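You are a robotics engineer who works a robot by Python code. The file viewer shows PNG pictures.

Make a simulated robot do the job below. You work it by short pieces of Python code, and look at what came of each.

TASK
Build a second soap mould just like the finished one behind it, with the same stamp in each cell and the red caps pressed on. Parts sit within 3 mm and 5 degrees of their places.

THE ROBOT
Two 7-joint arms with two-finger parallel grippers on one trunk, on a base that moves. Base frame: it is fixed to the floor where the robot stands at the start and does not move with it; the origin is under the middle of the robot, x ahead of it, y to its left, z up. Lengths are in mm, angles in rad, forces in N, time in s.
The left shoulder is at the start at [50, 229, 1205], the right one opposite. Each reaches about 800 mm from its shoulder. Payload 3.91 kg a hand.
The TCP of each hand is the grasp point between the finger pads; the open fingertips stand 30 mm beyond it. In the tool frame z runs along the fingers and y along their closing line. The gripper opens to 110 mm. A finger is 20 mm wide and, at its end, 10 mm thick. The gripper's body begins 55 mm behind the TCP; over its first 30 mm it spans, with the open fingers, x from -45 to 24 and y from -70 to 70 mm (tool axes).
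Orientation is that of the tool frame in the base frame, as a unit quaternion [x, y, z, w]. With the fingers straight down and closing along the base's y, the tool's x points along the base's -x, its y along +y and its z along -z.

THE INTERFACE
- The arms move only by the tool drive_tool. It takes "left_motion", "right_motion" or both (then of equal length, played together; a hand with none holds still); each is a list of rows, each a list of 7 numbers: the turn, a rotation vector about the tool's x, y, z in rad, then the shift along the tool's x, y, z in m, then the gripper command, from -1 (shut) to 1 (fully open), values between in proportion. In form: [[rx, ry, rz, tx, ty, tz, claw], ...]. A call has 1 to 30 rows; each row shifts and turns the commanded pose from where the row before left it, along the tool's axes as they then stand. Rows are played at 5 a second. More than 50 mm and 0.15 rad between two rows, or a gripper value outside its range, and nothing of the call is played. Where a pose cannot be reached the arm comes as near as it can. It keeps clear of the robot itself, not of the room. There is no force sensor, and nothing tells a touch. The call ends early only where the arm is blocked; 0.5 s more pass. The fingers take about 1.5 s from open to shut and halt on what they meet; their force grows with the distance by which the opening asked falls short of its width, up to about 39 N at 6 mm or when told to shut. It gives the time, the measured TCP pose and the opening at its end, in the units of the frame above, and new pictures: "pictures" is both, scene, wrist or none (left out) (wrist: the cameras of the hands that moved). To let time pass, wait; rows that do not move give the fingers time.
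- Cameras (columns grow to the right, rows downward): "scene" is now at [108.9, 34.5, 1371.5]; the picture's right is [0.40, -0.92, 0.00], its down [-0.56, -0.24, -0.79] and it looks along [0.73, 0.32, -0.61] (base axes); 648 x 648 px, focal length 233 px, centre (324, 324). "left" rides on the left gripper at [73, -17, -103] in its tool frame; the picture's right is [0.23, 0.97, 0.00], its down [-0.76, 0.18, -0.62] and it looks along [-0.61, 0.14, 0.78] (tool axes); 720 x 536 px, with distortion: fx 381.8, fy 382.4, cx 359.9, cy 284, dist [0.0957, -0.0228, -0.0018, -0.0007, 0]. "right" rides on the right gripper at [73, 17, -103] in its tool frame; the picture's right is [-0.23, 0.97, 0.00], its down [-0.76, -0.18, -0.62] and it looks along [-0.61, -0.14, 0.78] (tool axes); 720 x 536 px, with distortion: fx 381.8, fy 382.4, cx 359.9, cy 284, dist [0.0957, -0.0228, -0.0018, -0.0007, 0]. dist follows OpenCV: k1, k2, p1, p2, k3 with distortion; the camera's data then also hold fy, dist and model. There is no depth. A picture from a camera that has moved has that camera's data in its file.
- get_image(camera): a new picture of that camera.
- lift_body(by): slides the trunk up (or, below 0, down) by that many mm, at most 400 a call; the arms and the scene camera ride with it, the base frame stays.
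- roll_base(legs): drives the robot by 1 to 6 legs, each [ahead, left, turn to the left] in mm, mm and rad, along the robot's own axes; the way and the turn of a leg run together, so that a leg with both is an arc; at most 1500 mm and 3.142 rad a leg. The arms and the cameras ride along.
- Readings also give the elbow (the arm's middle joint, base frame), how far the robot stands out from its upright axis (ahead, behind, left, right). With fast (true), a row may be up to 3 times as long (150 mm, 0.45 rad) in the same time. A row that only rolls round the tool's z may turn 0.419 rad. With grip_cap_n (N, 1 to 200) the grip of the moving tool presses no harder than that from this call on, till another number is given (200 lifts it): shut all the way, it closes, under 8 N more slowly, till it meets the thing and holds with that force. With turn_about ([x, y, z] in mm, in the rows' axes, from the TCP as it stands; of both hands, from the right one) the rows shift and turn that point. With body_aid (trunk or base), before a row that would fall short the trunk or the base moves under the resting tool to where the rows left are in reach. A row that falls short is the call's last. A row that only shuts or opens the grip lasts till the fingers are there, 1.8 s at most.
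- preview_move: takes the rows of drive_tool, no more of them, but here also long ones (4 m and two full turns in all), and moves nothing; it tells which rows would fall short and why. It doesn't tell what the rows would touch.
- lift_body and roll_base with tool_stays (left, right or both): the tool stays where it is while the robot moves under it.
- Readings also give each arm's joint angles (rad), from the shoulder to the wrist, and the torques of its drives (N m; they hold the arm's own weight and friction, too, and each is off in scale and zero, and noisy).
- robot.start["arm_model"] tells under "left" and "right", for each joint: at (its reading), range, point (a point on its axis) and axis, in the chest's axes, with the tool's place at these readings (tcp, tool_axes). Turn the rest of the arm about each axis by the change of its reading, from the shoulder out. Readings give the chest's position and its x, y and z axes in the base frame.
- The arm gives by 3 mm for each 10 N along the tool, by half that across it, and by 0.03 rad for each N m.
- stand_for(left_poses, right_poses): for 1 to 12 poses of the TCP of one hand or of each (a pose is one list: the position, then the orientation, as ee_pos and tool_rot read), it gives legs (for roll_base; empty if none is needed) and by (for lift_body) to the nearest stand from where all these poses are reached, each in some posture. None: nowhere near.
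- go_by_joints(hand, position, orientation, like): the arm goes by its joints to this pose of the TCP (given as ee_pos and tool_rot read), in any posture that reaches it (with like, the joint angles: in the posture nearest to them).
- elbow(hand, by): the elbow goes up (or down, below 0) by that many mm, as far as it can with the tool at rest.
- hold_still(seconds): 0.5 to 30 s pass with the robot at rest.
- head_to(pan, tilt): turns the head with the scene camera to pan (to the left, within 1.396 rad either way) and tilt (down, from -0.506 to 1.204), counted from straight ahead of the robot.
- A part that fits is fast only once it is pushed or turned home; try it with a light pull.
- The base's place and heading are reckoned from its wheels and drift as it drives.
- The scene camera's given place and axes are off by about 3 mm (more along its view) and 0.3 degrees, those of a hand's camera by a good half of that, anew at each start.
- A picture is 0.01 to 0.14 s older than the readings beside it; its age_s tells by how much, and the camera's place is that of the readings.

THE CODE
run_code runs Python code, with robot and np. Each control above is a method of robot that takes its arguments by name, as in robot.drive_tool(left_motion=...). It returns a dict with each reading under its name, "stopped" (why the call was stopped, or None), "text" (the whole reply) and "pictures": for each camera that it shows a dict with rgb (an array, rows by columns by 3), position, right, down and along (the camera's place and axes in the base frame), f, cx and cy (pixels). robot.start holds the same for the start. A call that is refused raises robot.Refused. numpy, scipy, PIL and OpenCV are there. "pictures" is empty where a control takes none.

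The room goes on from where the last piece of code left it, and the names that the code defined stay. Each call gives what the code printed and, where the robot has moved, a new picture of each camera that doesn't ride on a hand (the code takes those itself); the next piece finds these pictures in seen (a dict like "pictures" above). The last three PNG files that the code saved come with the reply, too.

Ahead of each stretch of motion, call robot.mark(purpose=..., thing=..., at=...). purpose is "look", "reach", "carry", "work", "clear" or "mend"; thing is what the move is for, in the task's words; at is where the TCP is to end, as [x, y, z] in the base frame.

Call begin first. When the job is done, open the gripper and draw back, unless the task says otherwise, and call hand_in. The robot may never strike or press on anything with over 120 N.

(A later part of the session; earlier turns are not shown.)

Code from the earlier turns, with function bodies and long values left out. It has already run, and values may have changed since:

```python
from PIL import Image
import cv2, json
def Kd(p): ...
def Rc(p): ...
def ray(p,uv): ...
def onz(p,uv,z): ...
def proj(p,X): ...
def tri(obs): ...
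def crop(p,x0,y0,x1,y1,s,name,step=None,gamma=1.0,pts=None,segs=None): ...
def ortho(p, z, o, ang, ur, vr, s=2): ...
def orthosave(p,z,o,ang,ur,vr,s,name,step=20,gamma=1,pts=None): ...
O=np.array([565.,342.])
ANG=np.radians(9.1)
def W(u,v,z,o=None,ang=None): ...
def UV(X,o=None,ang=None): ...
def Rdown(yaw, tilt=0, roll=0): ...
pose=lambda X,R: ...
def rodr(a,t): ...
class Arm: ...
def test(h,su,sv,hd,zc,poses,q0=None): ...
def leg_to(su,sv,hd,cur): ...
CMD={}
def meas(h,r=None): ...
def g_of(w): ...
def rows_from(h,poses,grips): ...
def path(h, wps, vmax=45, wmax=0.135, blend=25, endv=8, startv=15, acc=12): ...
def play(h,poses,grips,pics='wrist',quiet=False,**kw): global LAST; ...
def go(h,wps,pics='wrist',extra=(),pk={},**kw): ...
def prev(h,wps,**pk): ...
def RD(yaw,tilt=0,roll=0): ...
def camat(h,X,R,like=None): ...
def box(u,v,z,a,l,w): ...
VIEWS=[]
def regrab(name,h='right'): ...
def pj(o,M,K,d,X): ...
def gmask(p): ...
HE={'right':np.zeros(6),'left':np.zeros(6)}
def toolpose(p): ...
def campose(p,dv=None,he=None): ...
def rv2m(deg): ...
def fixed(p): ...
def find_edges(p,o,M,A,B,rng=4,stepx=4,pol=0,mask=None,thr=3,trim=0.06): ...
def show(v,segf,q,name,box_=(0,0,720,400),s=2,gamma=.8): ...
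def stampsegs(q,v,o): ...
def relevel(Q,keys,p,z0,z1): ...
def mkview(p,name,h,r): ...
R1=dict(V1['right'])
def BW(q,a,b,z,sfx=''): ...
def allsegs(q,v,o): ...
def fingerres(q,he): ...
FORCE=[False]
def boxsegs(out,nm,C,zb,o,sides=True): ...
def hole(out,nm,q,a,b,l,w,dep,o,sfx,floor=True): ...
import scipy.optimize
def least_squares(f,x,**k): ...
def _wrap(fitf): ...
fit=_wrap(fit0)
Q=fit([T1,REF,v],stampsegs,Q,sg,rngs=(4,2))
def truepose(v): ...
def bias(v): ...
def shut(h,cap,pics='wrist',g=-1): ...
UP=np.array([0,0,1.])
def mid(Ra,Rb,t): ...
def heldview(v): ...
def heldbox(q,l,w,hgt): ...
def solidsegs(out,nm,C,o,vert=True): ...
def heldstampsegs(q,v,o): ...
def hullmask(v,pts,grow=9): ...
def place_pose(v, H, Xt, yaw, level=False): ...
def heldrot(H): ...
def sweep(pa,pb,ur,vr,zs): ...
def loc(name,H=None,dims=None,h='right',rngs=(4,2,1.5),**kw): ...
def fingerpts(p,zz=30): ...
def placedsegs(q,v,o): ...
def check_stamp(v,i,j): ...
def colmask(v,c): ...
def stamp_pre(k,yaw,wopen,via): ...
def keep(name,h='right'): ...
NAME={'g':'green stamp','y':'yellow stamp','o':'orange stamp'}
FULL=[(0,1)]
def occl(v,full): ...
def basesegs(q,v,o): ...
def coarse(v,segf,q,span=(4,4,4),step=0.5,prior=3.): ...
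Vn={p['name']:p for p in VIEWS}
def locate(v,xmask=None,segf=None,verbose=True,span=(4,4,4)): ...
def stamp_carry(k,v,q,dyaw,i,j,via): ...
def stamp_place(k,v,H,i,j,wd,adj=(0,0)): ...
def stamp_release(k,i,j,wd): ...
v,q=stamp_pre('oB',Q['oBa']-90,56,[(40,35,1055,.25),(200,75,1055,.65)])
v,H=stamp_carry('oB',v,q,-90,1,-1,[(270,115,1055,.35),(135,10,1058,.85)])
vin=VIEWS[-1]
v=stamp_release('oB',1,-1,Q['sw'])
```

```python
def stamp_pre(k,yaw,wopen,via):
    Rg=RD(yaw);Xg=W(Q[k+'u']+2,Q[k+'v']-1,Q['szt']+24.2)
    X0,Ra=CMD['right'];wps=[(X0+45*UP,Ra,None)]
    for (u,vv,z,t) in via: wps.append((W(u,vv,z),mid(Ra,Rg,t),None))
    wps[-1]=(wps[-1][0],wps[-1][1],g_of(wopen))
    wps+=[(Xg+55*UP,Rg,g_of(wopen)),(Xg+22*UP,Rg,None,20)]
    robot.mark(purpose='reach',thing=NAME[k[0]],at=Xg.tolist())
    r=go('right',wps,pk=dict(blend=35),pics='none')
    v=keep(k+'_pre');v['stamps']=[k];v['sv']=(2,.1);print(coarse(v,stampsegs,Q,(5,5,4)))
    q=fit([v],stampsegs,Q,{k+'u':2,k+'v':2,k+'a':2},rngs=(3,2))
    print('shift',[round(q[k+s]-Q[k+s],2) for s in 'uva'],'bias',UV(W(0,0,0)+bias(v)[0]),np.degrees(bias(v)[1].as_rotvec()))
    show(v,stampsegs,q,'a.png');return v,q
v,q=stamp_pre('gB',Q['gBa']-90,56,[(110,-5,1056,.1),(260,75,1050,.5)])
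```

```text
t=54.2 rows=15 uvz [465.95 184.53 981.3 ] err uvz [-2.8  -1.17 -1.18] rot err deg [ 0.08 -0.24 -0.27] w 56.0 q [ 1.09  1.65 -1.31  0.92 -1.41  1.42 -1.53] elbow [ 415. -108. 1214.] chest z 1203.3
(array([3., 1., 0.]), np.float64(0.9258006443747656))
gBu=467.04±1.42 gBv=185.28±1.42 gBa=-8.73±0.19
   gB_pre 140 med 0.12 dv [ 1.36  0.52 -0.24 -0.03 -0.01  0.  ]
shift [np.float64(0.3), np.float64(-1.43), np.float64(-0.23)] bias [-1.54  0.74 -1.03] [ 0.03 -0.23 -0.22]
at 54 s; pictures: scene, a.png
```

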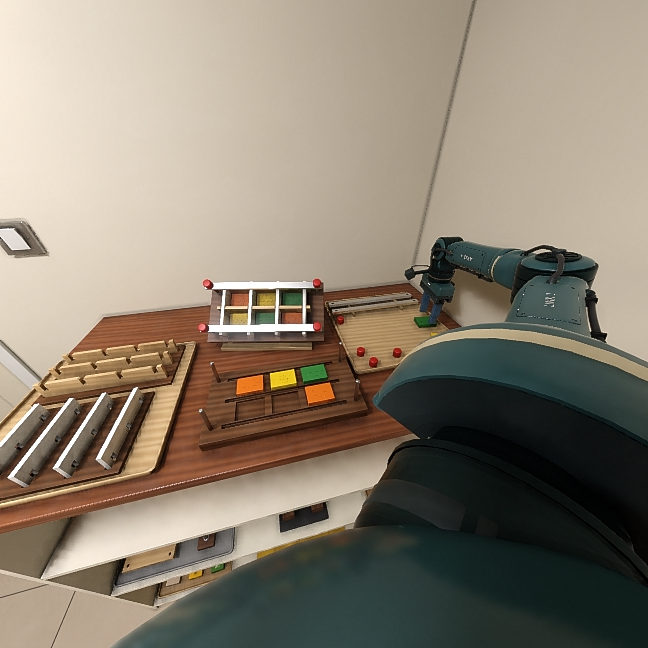

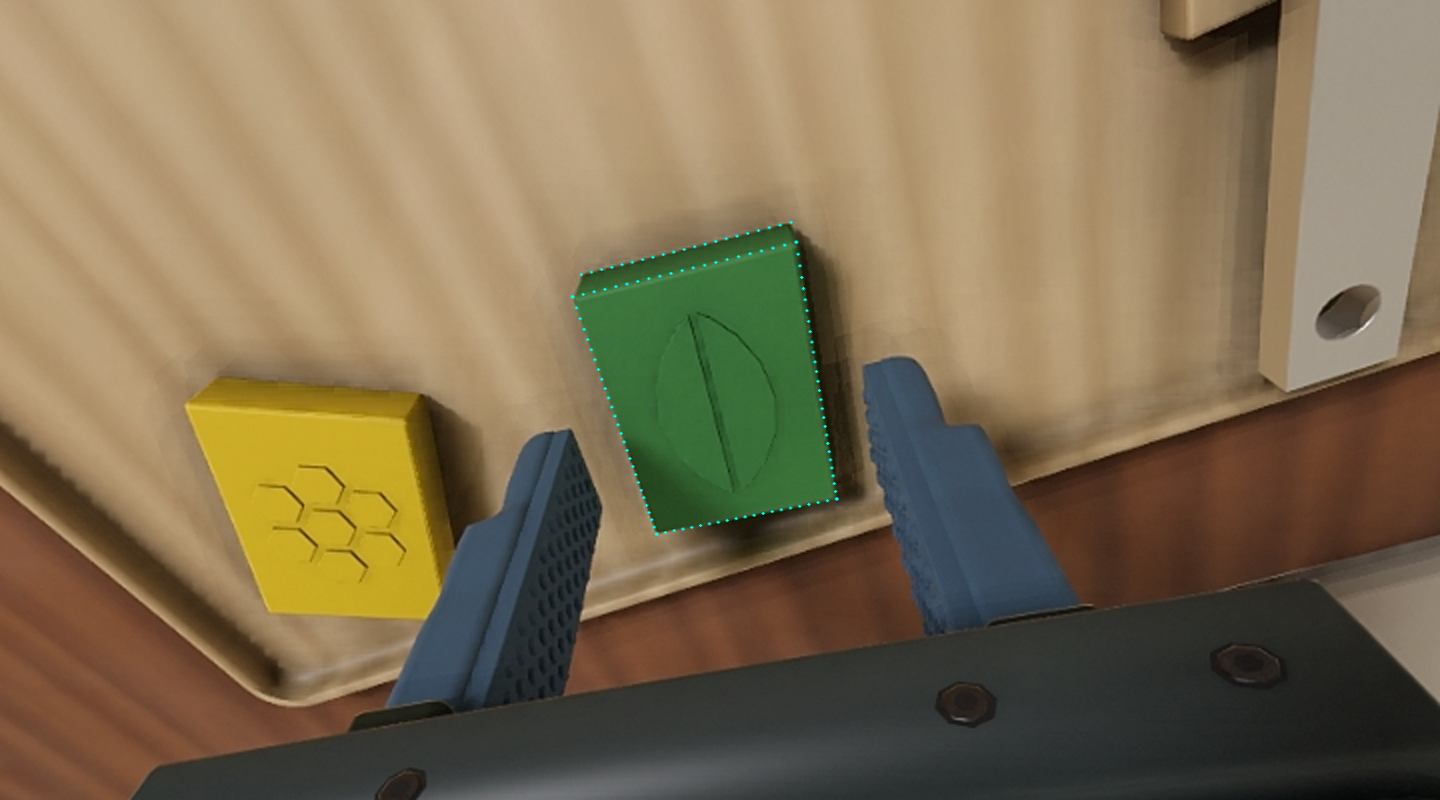

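```python
LAY={'g':0,'p':0,'B':0,'S':1,'W':2,'C':3,'R':4}
def segmask(v,k):
    lm=v.get('lmask');m=v.get('xmask')
    if lm is not None and k[0] in LAY: m=lm[LAY[k[0]]] if m is None else (m|lm[LAY[k[0]]])
    return m
def fit(views,segf,par,sig,rngs=(6,3,2),sv=(0.5,0.08),fit_he=(),she=(3,0.17),pxs=1.0,verbose=True,thr=3,extra=None,store=True):
    names=list(sig);par=dict(par);p0=np.array([par[k] for k in names],float);sg=np.array([sig[k] for k in names],float);n=len(names);nv=len(views)
    x=np.r_[p0,np.concatenate([v.get('dv',np.zeros(6)) for v in views]),np.concatenate([HE[h] for h in fit_he]+[np.zeros(0)])]
    xp=np.r_[p0,np.zeros(6*nv+6*len(fit_he))]
    ex=lambda s:np.repeat(s,3) if len(s)==2 else np.array(s,float)
    xs=np.r_[sg,np.concatenate([ex(v.get('sv',sv)) for v in views]),np.tile(np.repeat(she,3),len(fit_he))]
    def unp(x):
        q=dict(par);q.update(zip(names,x[:n]));he=dict(HE)
        for j,h in enumerate(fit_he): he[h]=x[n+6*nv+6*j:n+6*nv+6*j+6]
        return q,[campose(v,x[n+6*i:n+6*i+6],he.get(v.get('h'))) for i,v in enumerate(views)],he
    for rg in rngs:
        q,cams,he=unp(x);obs=[];FORCE[0]=False
        for v,(o,M) in zip(views,cams):
            keys=[];ts=[];uvs=[];nrs=[];idx=[]
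            for k,sgm in segf(q,v,o).items():
                e=find_edges(v,o,M,sgm[0],sgm[1],rg,pol=sgm[2] if len(sgm)>2 else 0,mask=segmask(v,k),thr=thr)
                if e: idx+= [len(keys)]*len(e[0]);keys.append(k);ts.append(e[0]);uvs.append(e[1]);nrs.append(e[2])
            obs.append((keys,np.array(idx),np.concatenate(ts),np.concatenate(uvs),np.concatenate(nrs),o.copy()) if keys else None)
        cache={}
        def res(x,split=False):
            q,cams,he=unp(x);out=[];kx=x[:n].tobytes()
            if kx not in cache:
                if len(cache)>3*n+8: cache.clear()
                FORCE[0]=True;pts=[]
                for v,ob in zip(views,obs):
                    if ob is None: pts.append(None);continue
                    keys,idx,t,uv,nr,o0=ob;sgs=segf(q,v,o0);A=np.array([sgs[k][0] for k in keys])[idx];B=np.array([sgs[k][1] for k in keys])[idx];pts.append(A+t[:,None]*(B-A))
                FORCE[0]=False;cache[kx]=pts
            for v,(o,M),ob,X in zip(views,cams,obs,cache[kx]):
                out.append(np.zeros(0) if ob is None else ((pj(o,M,*Kd(v),X)-ob[3])*ob[4]).sum(1))
            if split: return out
            e=np.concatenate(out);e=np.sign(e)*np.sqrt(np.log1p((e/0.6)**2))*0.6/pxs
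            return np.r_[e,(x-xp)/xs,extra(q,he) if extra else []]
        sol=scipy.optimize.least_squares(res,x,x_scale=xs,max_nfev=15,ftol=1e-5);x=sol.x
    q,cams,he=unp(x);sd=np.sqrt(np.diag(np.linalg.inv(sol.jac.T@sol.jac)));rs=res(x,True)
    if store:
        for i,v in enumerate(views): v['dv']=x[n+6*i:n+6*i+6];v['obs']=obs[i];v['res']=rs[i]
        HE.update(he)
    if verbose:
        print(' '.join(f'{k}={q[k]:.2f}±{s:.2f}' for k,s in zip(names,sd)))
        for i,v in enumerate(views): print('  ',v.get('name'),len(rs[i]),'med %.2f'%(np.median(np.abs(rs[i])) if len(rs[i]) else 0),'dv',x[n+6*i:n+6*i+6])
        for j,h in enumerate(fit_he): print('  HE',h,he[h],'±',sd[n+6*nv+6*j:n+6*nv+6*j+6])
    return q
def coarse(v,segf,q,span=(4,4,4),step=0.5,prior=3.,keepdv=False):
    if not keepdv: v['dv']=np.zeros(6)
    o,M=campose(v);K,d=Kd(v)
    if 'mask' not in v: v['mask']=gmask(v)
    Xs=[];Ns=[];Ps=[]
    for k,e in segf(q,v,o).items():
        mk=segmask(v,k);mk=v['mask'] if mk is None else mk|v['mask']
        n=int(np.clip(np.linalg.norm(e[1]-e[0])/2.5,3,100));X=e[0]+np.linspace(.06,.94,n)[:,None]*(e[1]-e[0]);X=X[(X-o)@M[2]>20]
        if not len(X): continue
        uv=pj(o,M,K,d,X);tg=pj(o,M,K,d,X+1e-3*(e[1]-e[0]))-uv;tg/=np.linalg.norm(tg,axis=1)[:,None]+1e-12
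        ok=(uv[:,0]>12)&(uv[:,0]<mk.shape[1]-12)&(uv[:,1]>12)&(uv[:,1]<mk.shape[0]-12);ok[ok]&=mk[uv[ok,1].astype(int),uv[ok,0].astype(int)]==0
        Xs.append(X[ok]);Ns.append(np.c_[-tg[ok,1],tg[ok,0]]);Ps.append(np.full(ok.sum(),e[2] if len(e)>2 else 0))
    X,N,Pp=map(np.concatenate,(Xs,Ns,Ps))
    im=cv2.GaussianBlur(v['rgb'].astype(np.float32),(0,0),1.0);gx=cv2.Sobel(im,-1,1,0)/8;gy=cv2.Sobel(im,-1,0,1)/8
    G=np.stack(np.meshgrid(*[np.arange(-s,s+.01,step) for s in span],indexing='ij'),-1).reshape(-1,3);sc=[]
    for c in np.array_split(G,max(1,len(G)//500)):
        uv=pj(o,M,K,d,X[None]-c[:,None]).astype(np.float32);a=cv2.remap(gx,uv[...,0],uv[...,1],cv2.INTER_LINEAR)*N[None,:,0,None]+cv2.remap(gy,uv[...,0],uv[...,1],cv2.INTER_LINEAR)*N[None,:,1,None]
        g=np.where(Pp[None]==0,np.linalg.norm(a,axis=-1)/1.732,Pp[None]*a.mean(-1));sc.append(np.tanh(g/8).mean(1))
    sc=np.concatenate(sc)-0.005*(G**2).sum(1)/prior**2;b=sc.argmax();v['dv']=v['dv'].copy();v['dv'][:3]+=G[b];return G[b],round(float(sc[b]),2)
def partbox(q,a,b,ang,l,w,z1,z0,sfx=''):
    c,s=np.cos(np.radians(ang)),np.sin(np.radians(ang))
    return np.array([BW(q,a+x*l/2*c-y*w/2*s,b+x*l/2*s+y*w/2*c,z,sfx) for z in(z1,z0) for x,y in[(-1,-1),(1,-1),(1,1),(-1,1)]])
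def stampbox(q,i,j,sfx=''):
    n='P%d%d'%(i,j);return partbox(q,i*q['pu']+q[n+'u'],j*q['gp']/2+q[n+'v'],q[n+'a'],q['sl'],q['sw'],q['Pz'],0,sfx)
def basesegs(q,v,o):
    out={};sfx=v.get('base')
    if sfx is None: return out
    for j in(-1,0,1): hole(out,'g%d'%j,q,0,j*q['gp'],q['gl'],q['gw'],q['gd'],o,sfx,floor=False)
    for i in(-1,0,1):
        for j in(-1,1): hole(out,'p%d%d'%(i,j),q,i*q['pu'],j*q['gp']/2,q['pl'],q['pw'],q['pd'],o,sfx,floor=False)
    out={k:(a[0],a[1],1) for k,a in out.items()}
    boxsegs(out,'B',partbox(q,0,0,0,q['bl'],q['bw'],0,0,sfx)[:4],0,o,sides=False)
    for i,j in v.get('full',()): boxsegs(out,'S%d%d'%(i,j),stampbox(q,i,j,sfx)[:4],0,o,sides=False)
    for f in EXTRA: f(out,q,v,o)
    return out
EXTRA=[];OCC=[]
def layers(v):
    z=np.zeros(v['rgb'].shape[:2],np.uint8);L_=[z.copy() for _ in range(5)];o,M=campose(v)
    items=[(1,stampbox(Q,i,j,v['base'])) for i,j in v['full']]+[it for f in OCC for it in f(Q,v)]
    for lay,C in items:
        pts=np.concatenate([C[a]+np.linspace(0,1,12)[:,None]*(C[b]-C[a]) for a,b in[(0,1),(1,2),(2,3),(3,0),(4,5),(5,6),(6,7),(7,4)]])
        c=(pts-o)@M.T;pts=pts[(c[:,2]>10)&(np.linalg.norm(c[:,:2],axis=1)<1.7*c[:,2])]
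        if len(pts)<3: continue
        m=hullmask(v,pts,5)
        for l in range(lay): L_[l]|=m
    v['lmask']=L_
def locate(v,xmask=None,verbose=True,span=(4,4,4),q=None):
    q=q or Q;v['base']=v.get('base','');v['sv']=(1.5,.15);v.setdefault('full',list(FULL));v['dv']=np.zeros(6);v['xmask']=xmask
    layers(v);c=coarse(v,basesegs,q,span);layers(v)
    fit([v],basesegs,q,{},rngs=(2.5,1.5),verbose=False)
    if verbose: print(v['name'],'score',c[1],'n',v['res'].size,'med %.2f'%np.median(abs(v['res'])),'dv',v['dv'],'bias',UV(W(0,0,0)+bias(v)[0]),np.degrees(bias(v)[1].as_rotvec()))
for i in(-1,0,1):
    for j in(-1,1): Q.update({'P%d%d%s'%(i,j,s):0. for s in 'uva'})
Q.update(Pz=7.6);Q.update({'P01u':.1,'P01a':.4,'P11u':-.67,'P11v':.77,'P11a':.24,'P-11u':-.26,'P-11v':-.66,'P1-1u':.48,'P1-1v':.45})
Vn={p['name']:p for p in VIEWS}
Vn['yA_rel']['full']=[(0,1)]
JV=[Vn[n] for n in('yA_rel','gA_rel','oA_rel','oB_rel')]
for p in JV: locate(p)
Q=fit(JV+[Vn['yA_hov']],basesegs,Q,{**{'P%d%d%s'%(i,j,s):1 for i,j in FULL for s in 'uva'},'Pz':1,'gw':.5,'gl':1,'pl':.5,'pw':.5,'bw':1,'bl':1},rngs=(2,1.5))
show(Vn['oB_rel'],basesegs,Q,'a.png',(180,0,660,340),3,gamma=.6)
```

```text
yA_rel score 0.88 n 860 med 0.17 dv [ 0.41 -0.47 -0.88 -0.09 -0.09 -0.05] bias [-1.51  0.13  0.29] [ 0.26 -0.12  0.15]
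gA_rel score 0.83 n 714 med 0.21 dv [ 0.33 -0.35 -1.97  0.08 -0.05  0.07] bias [-0.39  0.97 -0.35] [-0.13 -0.11 -0.06]
oA_rel score 0.84 n 373 med 0.17 dv [ 1.08  1.6  -2.18 -0.04  0.02  0.03] bias [-2.02  2.88 -0.28] [ 0.02 -0.24 -0.04]
oB_rel score 0.75 n 537 med 0.23 dv [ 1.58  1.51 -0.72 -0.11  0.07 -0.03] bias [-1.82  2.21 -1.54] [-0.01 -0.12 -0.  ]
P01u=0.10±0.04 P01v=-0.02±0.05 P01a=0.34±0.09 P11u=-0.78±0.05 P11v=0.83±0.05 P11a=0.03±0.11 P-11u=-0.24±0.09 P-11v=-0.68±0.08 P-11a=-0.05±0.16 P1-1u=0.43±0.07 P1-1v=0.52±0.07 P1-1a=0.14±0.16 Pz=7.63±0.07 gw=9.43±0.03 gl=255.51±0.13 pl=60.07±0.03 pw=46.07±0.03 bw=175.76±0.12 bl=330.13±0.21
   yA_rel 863 med 0.17 dv [ 0.44 -0.47 -0.86 -0.1  -0.06 -0.06]
   gA_rel 720 med 0.16 dv [ 0.34 -0.31 -1.93  0.04 -0.03  0.06]
   oA_rel 375 med 0.16 dv [ 1.04  1.55 -2.25 -0.06  0.   -0.01]
   oB_rel 538 med 0.13 dv [ 1.6   1.48 -0.75 -0.06  0.04  0.01]
   yA_hov 748 med 0.16 dv [-0.21 -0.32 -0.42 -0.09  0.01 -0.  ]
at 54 s; pictures: a.png
```

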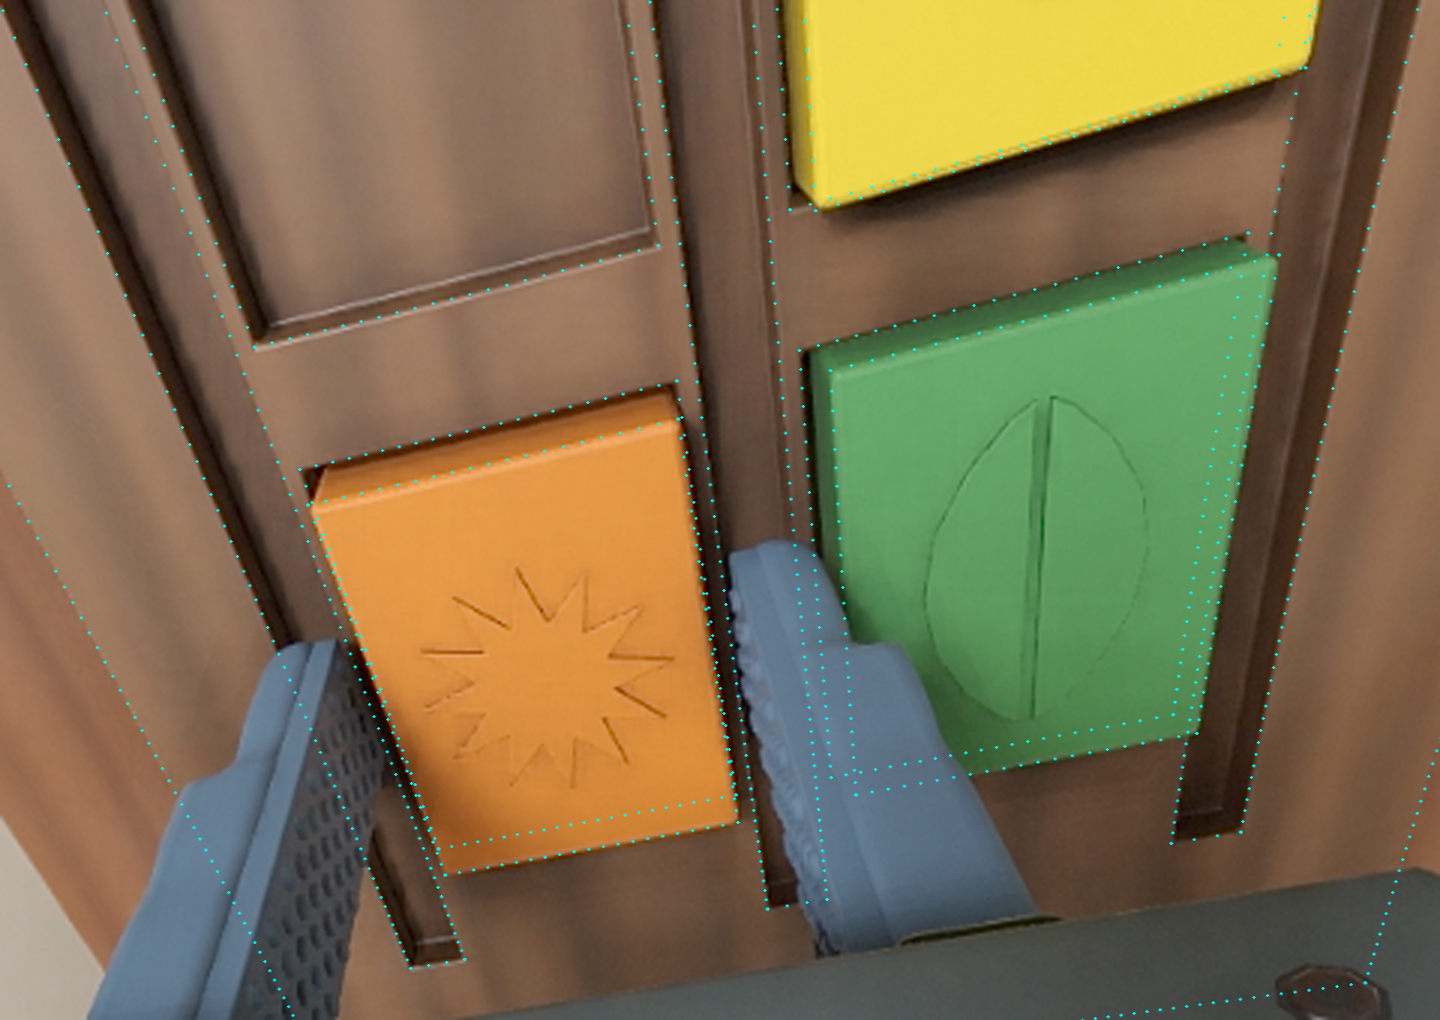

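```python
def stamp_release(k,i,j,wd):
    robot.mark(purpose='clear',thing=NAME[k[0]],at=(CMD['right'][0]+45*UP).tolist())
    play('right',[CMD['right']],[g_of(wd+6)],'none',quiet=True)
    v=keep(k+'_rel');locate(v,hullmask(v,stampbox(Q,i,j)+[0,0,1.]),verbose=False)
    h=check_stamp(v,i,j);FULL.append((i,j));c=UV(BW(Q,i*74,j*30,0));Q.update({'P%d%du'%(i,j):h['hu']-c[0],'P%d%dv'%(i,j):h['hv']-c[1],'P%d%da'%(i,j):h['ha']-Q['ba']})
    crop(v,200,90,520,320,3,'c.png',gamma=.7);return v
def check_stamp(v,i,j):
    p=dict(v);p.pop('xmask',None);p.pop('lmask',None);X,R=truepose(v);p['tp']=(X,R);p['dv']=np.zeros(6);p['sv']=(1e-3,1e-4)
    c=UV(BW(Q,i*74,j*30,7.6))
    h=fit([p],placedsegs,{**Q,'hu':c[0],'hv':c[1],'hz':c[2],'ha':Q['ba'],'hp':0,'hr':0},{'hu':2,'hv':2,'hz':3,'ha':2,'hp':3,'hr':3},rngs=(5,3,2),verbose=False)
    print('placed off',np.array([h['hu'],h['hv'],h['hz']])-c+[0,0,7.6],'a,p,r',np.array([h['ha']-Q['ba'],h['hp'],h['hr']]));return h
print(v['name'])
v,H=stamp_carry('gB',v,q,-90,0,-1,[(330,110,1050,.3),(130,5,1058,.85)])
```

```text
gB_pre
t=56.4 rows=1 uvz [466.87 186.51 959.9 ] err uvz [-1.71  1.98 -1.61] rot err deg [ 0.27 -0.15 -0.11] w 42.9 q [ 1.06  1.62 -1.34  0.89 -1.36  1.37 -1.55] elbow [ 408. -105. 1208.] chest z 1203.3
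t=60.4 rows=18 uvz [ -6.37 -30.27 984.5 ] err uvz [-0.98 -0.02 -2.56] rot err deg [ 0.19 -0.31 -0.13] w 42.9 q [ 1.15  1.1  -1.21  2.21 -1.74  1.67  0.12] elbow [ 294.  -11. 1147.] chest z 1206.0
hu=0.33±0.10 hv=0.28±0.14 hz=-25.22±0.33 ha=90.32±0.21 hp=-0.12±0.30 hr=0.12±0.55
   held 114 med 0.22 dv [-0.  0.  0.  0. -0. -0.]
gB_hov score 0.71 n 480 med 0.22 dv [ 1.06  0.99 -0.71  0.    0.02  0.03] bias [-1.23  1.63 -1.9 ] [ 0.19 -0.36 -0.08]
at 60 s; pictures: scene, a.png, b.png
```

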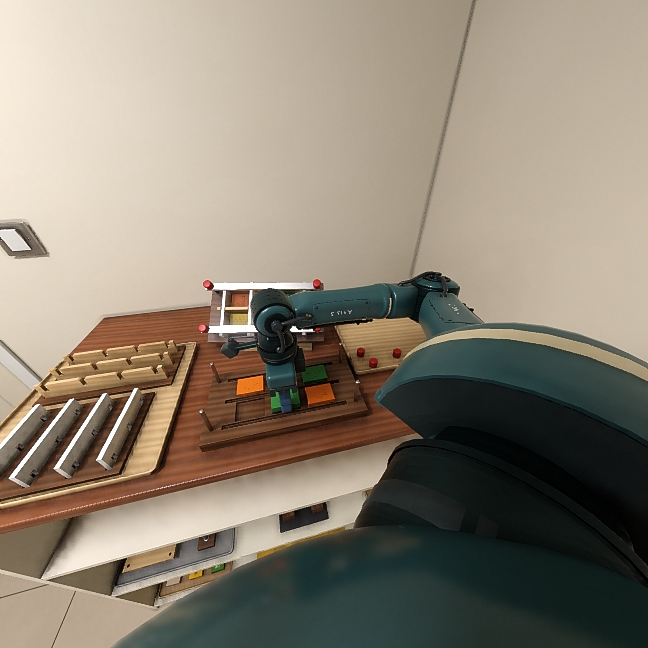

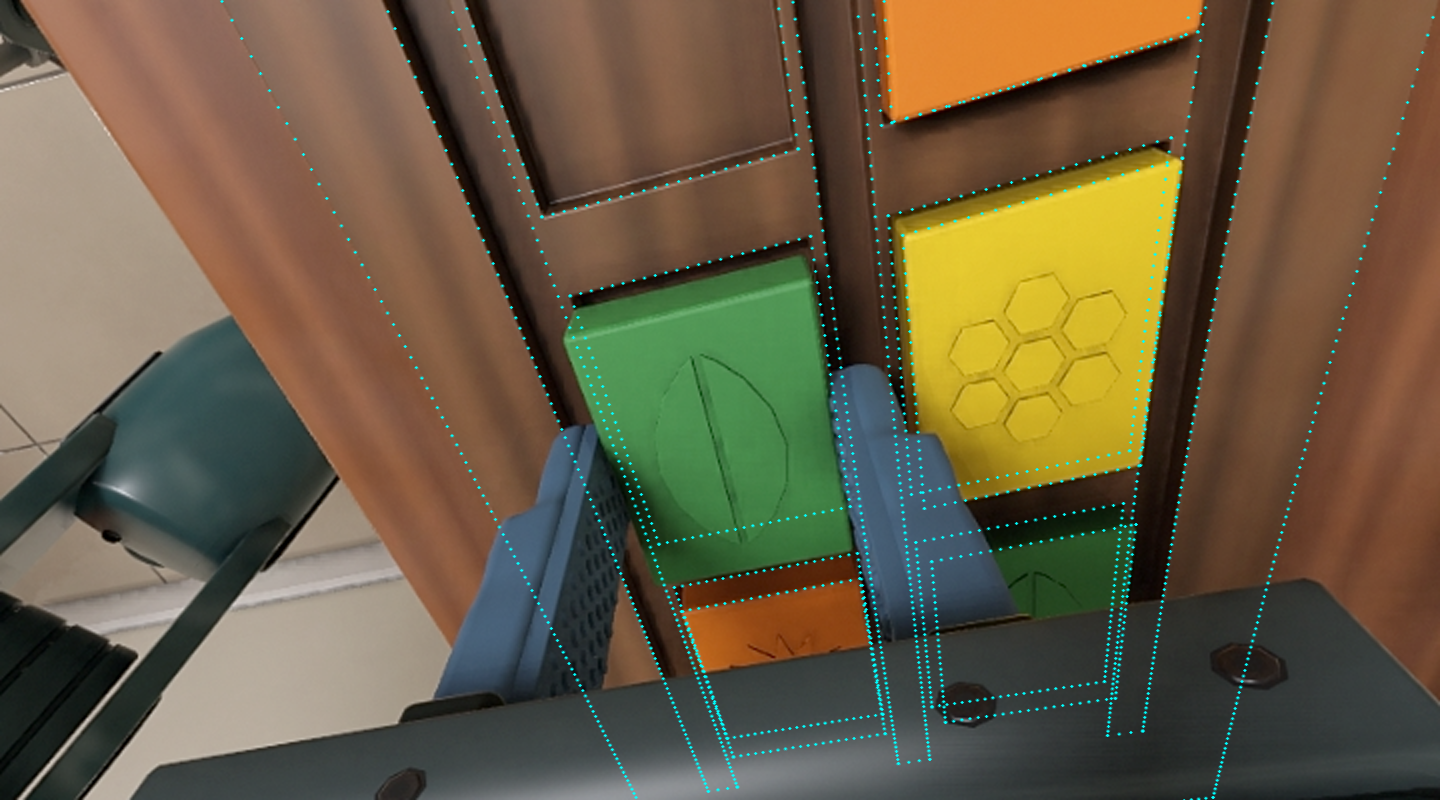

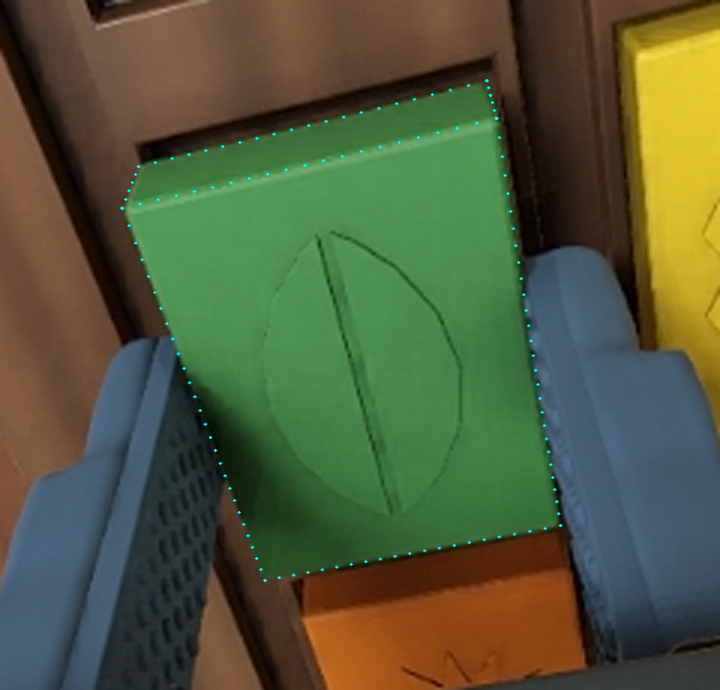

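```python
v=stamp_place('gB',v,H,0,-1,Q['sw'],adj=(-.2,-.2))
assert abs(Q['P0-1u'])<1.3 and abs(Q['P0-1v'])<1.3
```

```text
corr [-0.26  0.49 -9.5 ]
t=61.6 rows=4 uvz [ -6.54 -28.83 978.  ] err uvz [-0.89  0.94  0.44] rot err deg [-0.31 -0.23  0.2 ] w 42.9 q [ 1.14  1.09 -1.22  2.2  -1.74  1.66  0.12] elbow [ 292.  -15. 1146.] chest z 1206.0
gB_in score 0.7 n 438 med 0.29 dv [ 0.9   1.58 -0.47  0.12  0.07 -0.03] bias [-1.84  1.84  0.02] [-0.15 -0.14  0.16]
top centre rel. pocket [-0.59 -0.11 10.1 ] slip [ 0.    0.1  -0.21  0.24  0.12]
placed off [-0.16 -0.03  6.83] a,p,r [-0.07 -0.73 -0.27]
at 62 s; pictures: scene, b.png, c.png
```

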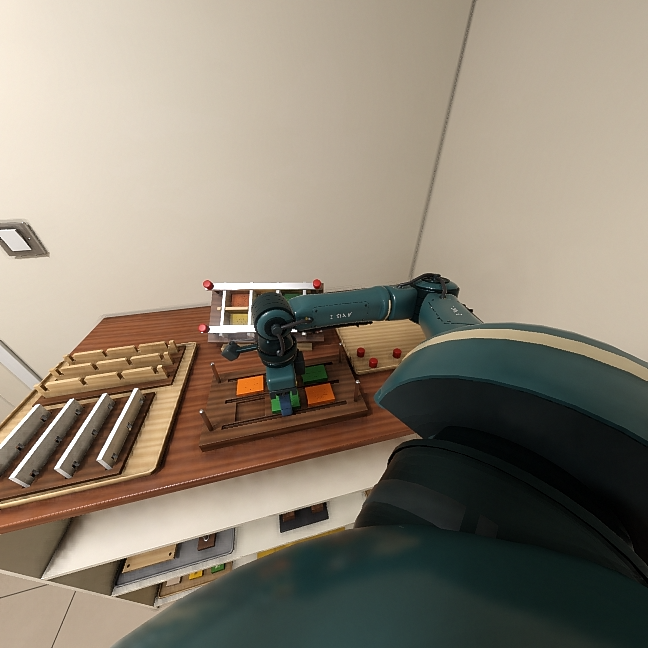

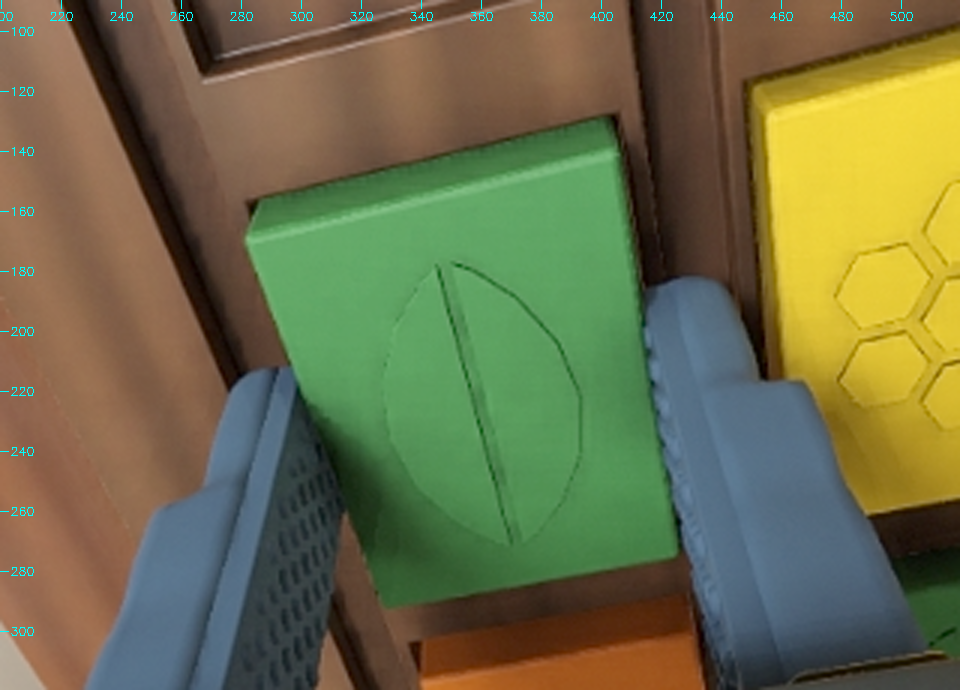

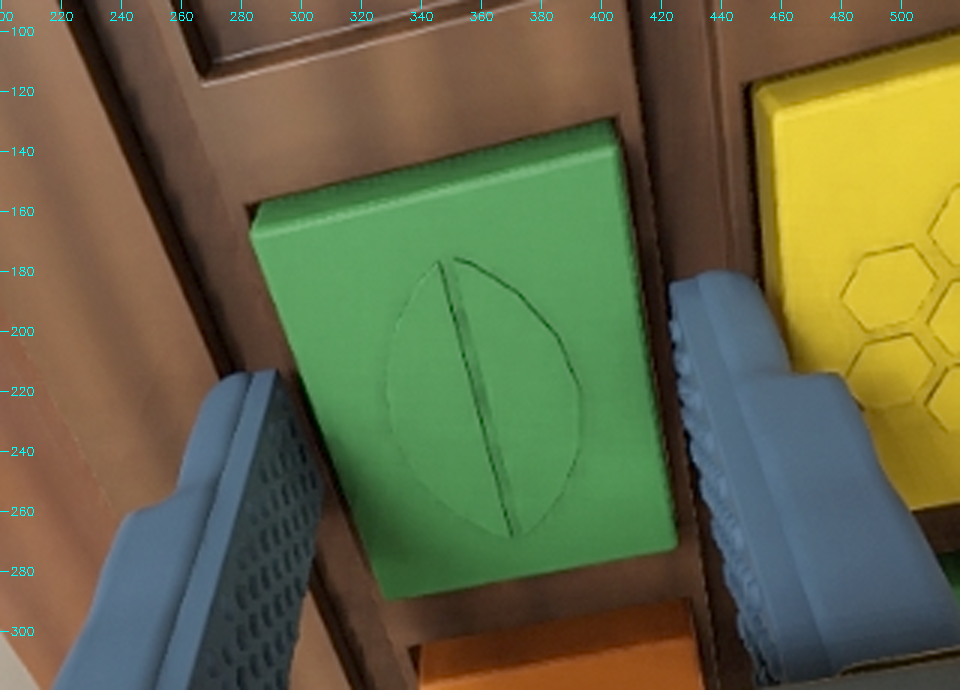

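```python
v,q=stamp_pre('yB',Q['yBa']-90,56,[(70,-12,1056,.15),(240,30,1052,.55)])
```

```text
t=66.0 rows=16 uvz [461.83  92.42 983.1 ] err uvz [-2.23  1.25  0.62] rot err deg [-0.05 -0.32 -0.12] w 55.8 q [ 1.19  2.   -1.51  1.44 -1.37  1.3  -1.07] elbow [ 458. -200. 1249.] chest z 1203.4
(array([2. , 0.5, 0.5]), 0.88)
yBu=462.09±1.42 yBv=91.17±1.42 yBa=-25.64±0.19
   yB_pre 139 med 0.14 dv [ 0.98  0.19  0.35  0.   -0.01 -0.  ]
shift [np.float64(0.03), np.float64(-1.0), np.float64(0.02)] bias [-1.88  1.65  0.85] [-0.02 -0.29 -0.08]
at 66 s; pictures: scene, a.png
```

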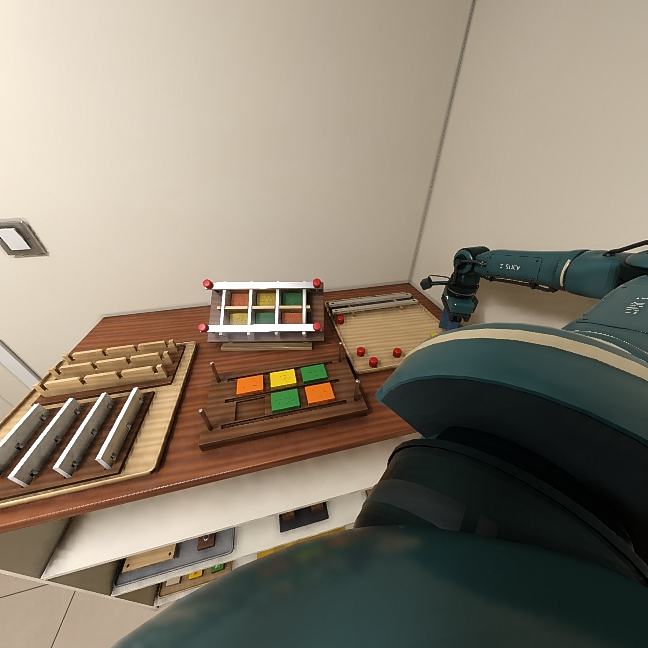

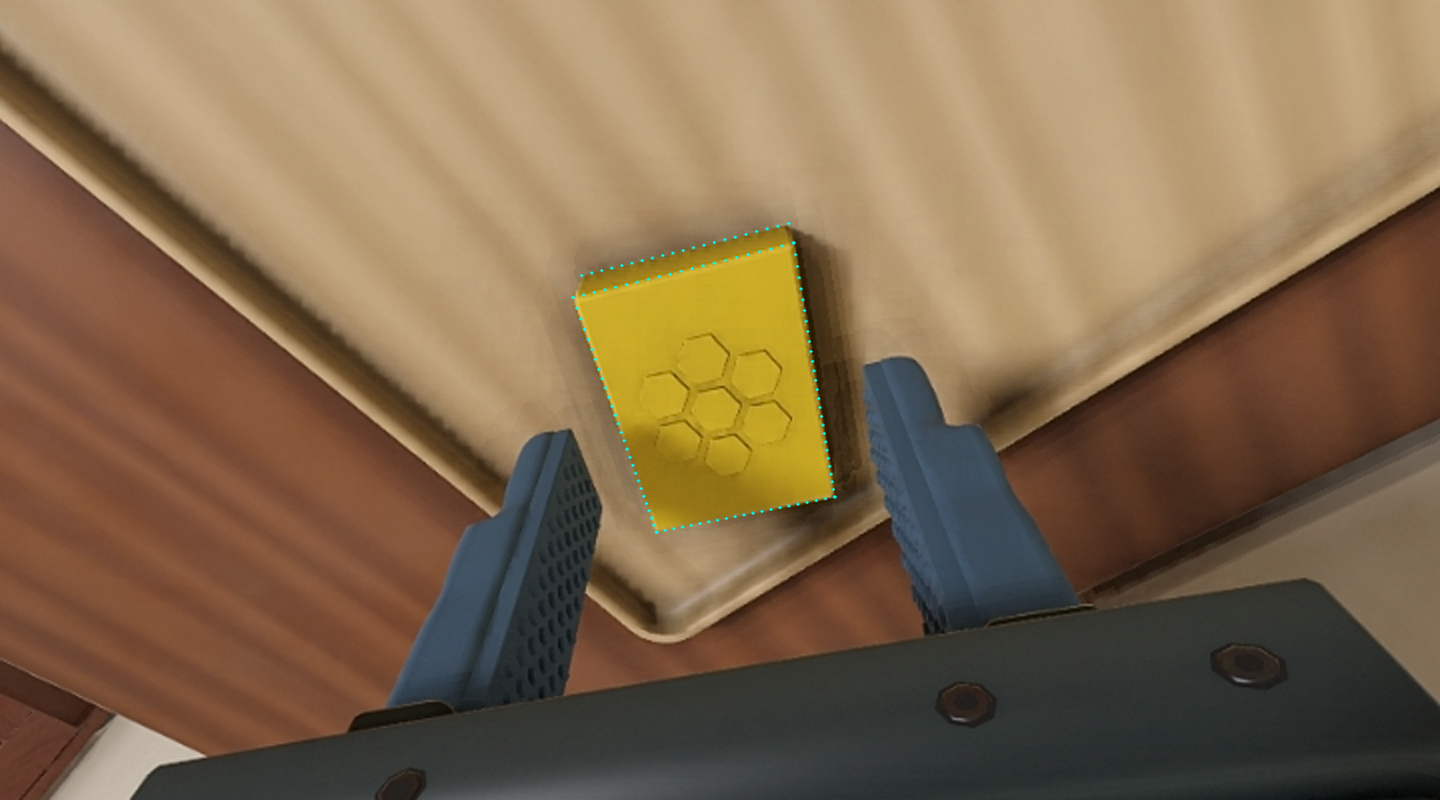

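```python
v,H=stamp_carry('yB',v,q,-90,-1,-1,[(330,55,1050,.35),(110,-5,1058,.85)])
```

```text
t=67.9 rows=1 uvz [461.92  88.56 960.4 ] err uvz [-2.05 -0.97  0.77] rot err deg [-0.06 -0.04 -0.12] w 42.8 q [ 1.18  1.98 -1.57  1.44 -1.36  1.24 -1.08] elbow [ 456. -193. 1248.] chest z 1203.4
t=72.2 rows=19 uvz [-81.2  -30.24 986.8 ] err uvz [-1.81  0.38 -0.26] rot err deg [ 0.17 -0.15 -0.29] w 42.8 q [ 1.19  0.83 -1.22  2.04 -1.78  1.74  0.2 ] elbow [ 216.    8. 1133.] chest z 1206.9
hu=0.28±0.10 hv=-0.95±0.12 hz=-25.19±0.30 ha=89.84±0.21 hp=0.19±0.27 hr=-0.23±0.55
   held 115 med 0.13 dv [0. 0. 0. 0. 0. 0.]
yB_hov score 0.7 n 271 med 0.14 dv [ 1.57  0.63 -0.9  -0.04  0.02  0.  ] bias [-1.27  1.96 -0.5 ] [ 0.1  -0.14 -0.27]
at 72 s; pictures: scene, a.png, b.png
```

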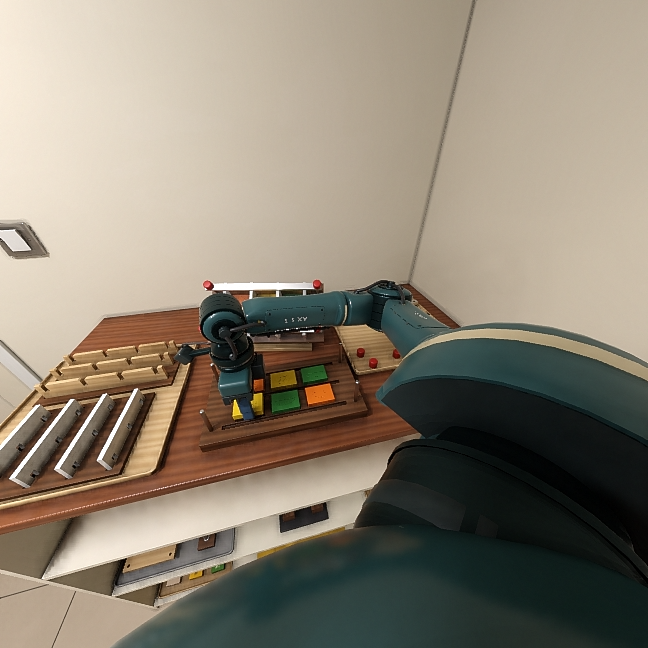

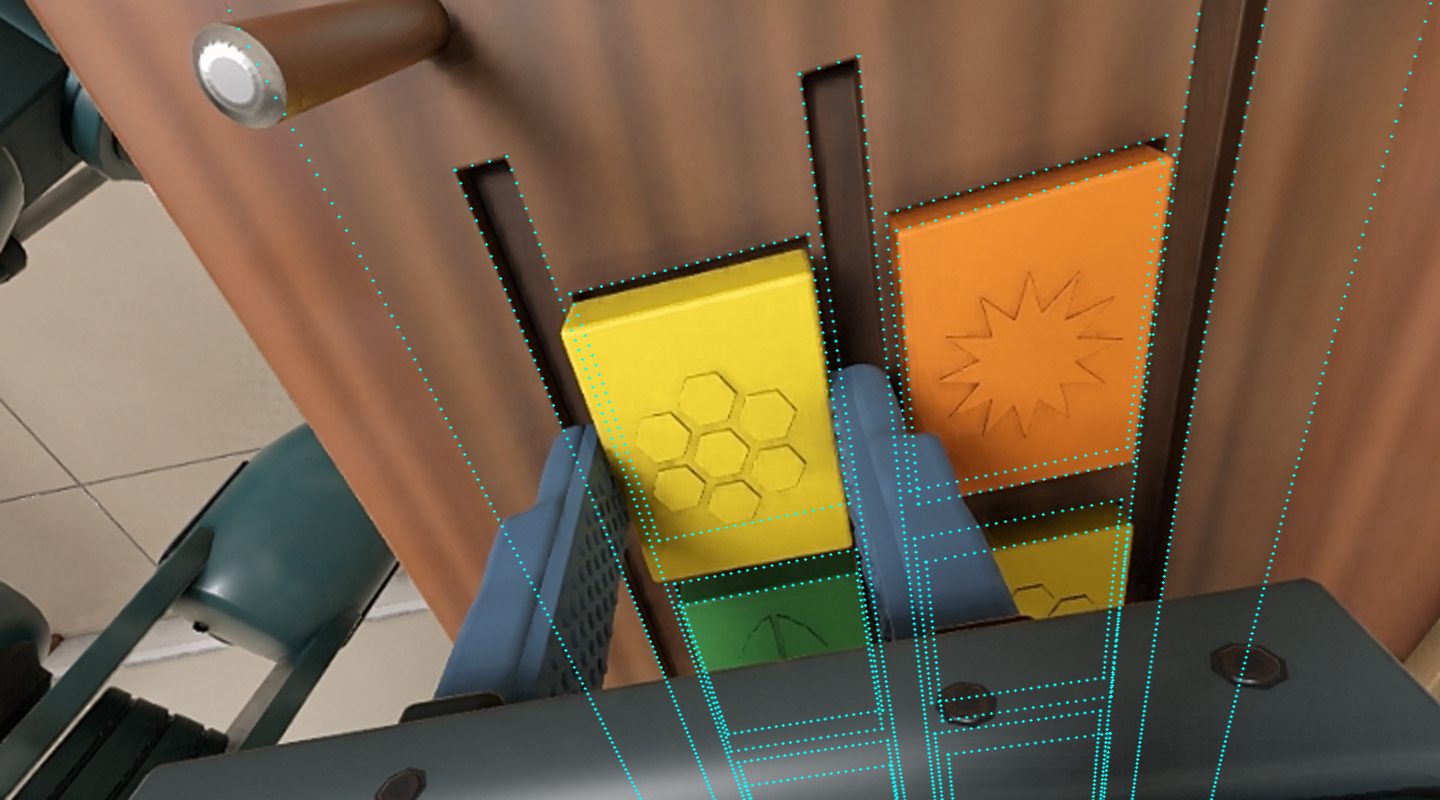

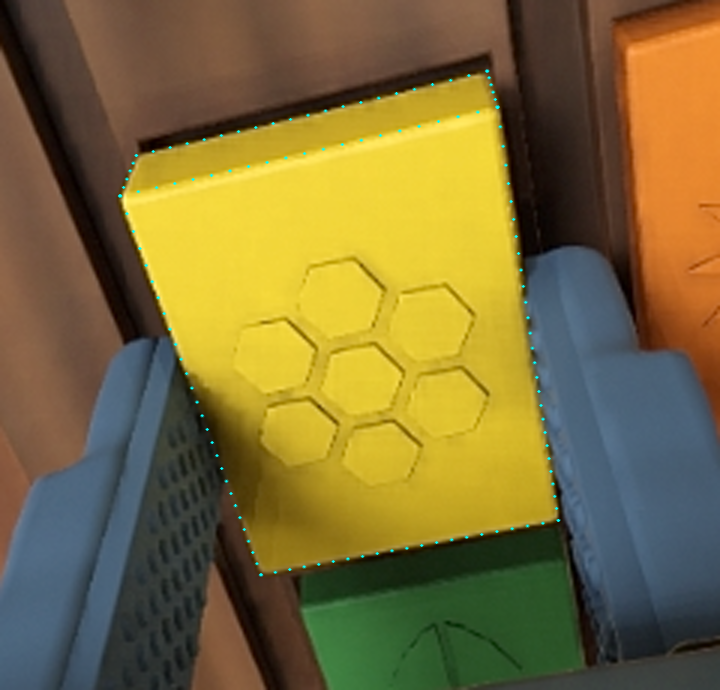

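```python
v=stamp_place('yB',v,H,-1,-1,Q['sw'],adj=(0,-.2))
Sx=robot.get_image(camera='scene')['pictures']['scene']
a=orthosave(Sx,962,O,ANG,(-600,-200),(-140,300),2,None,step=50);b=orthosave(fixed(R1),960,O,ANG,(-600,-200),(-140,300),2,None,step=50)
Image.fromarray(np.hstack([a,b])).save('a.png')
```

```text
corr [  1.21   0.12 -10.9 ]
t=73.4 rows=4 uvz [-79.49 -30.92 976.4 ] err uvz [-1.31 -0.42  0.24] rot err deg [-0.05 -0.32 -0.4 ] w 42.8 q [ 1.17  0.83 -1.23  2.03 -1.8   1.72  0.19] elbow [ 214.    8. 1128.] chest z 1206.8
yB_in score 0.71 n 245 med 0.19 dv [ 1.67  1.2  -0.53  0.03  0.05  0.12] bias [-1.94  1.64 -0.38] [ 0.01 -0.29 -0.27]
top centre rel. pocket [ 0.03 -0.55  7.31] slip [ 0.09  0.64 -1.23  0.87 -0.18]
placed off [-0.76 -0.56  7.64] a,p,r [ 0.07 -0.05 -0.22]
at 74 s; pictures: scene, b.png, c.png, a.png
```

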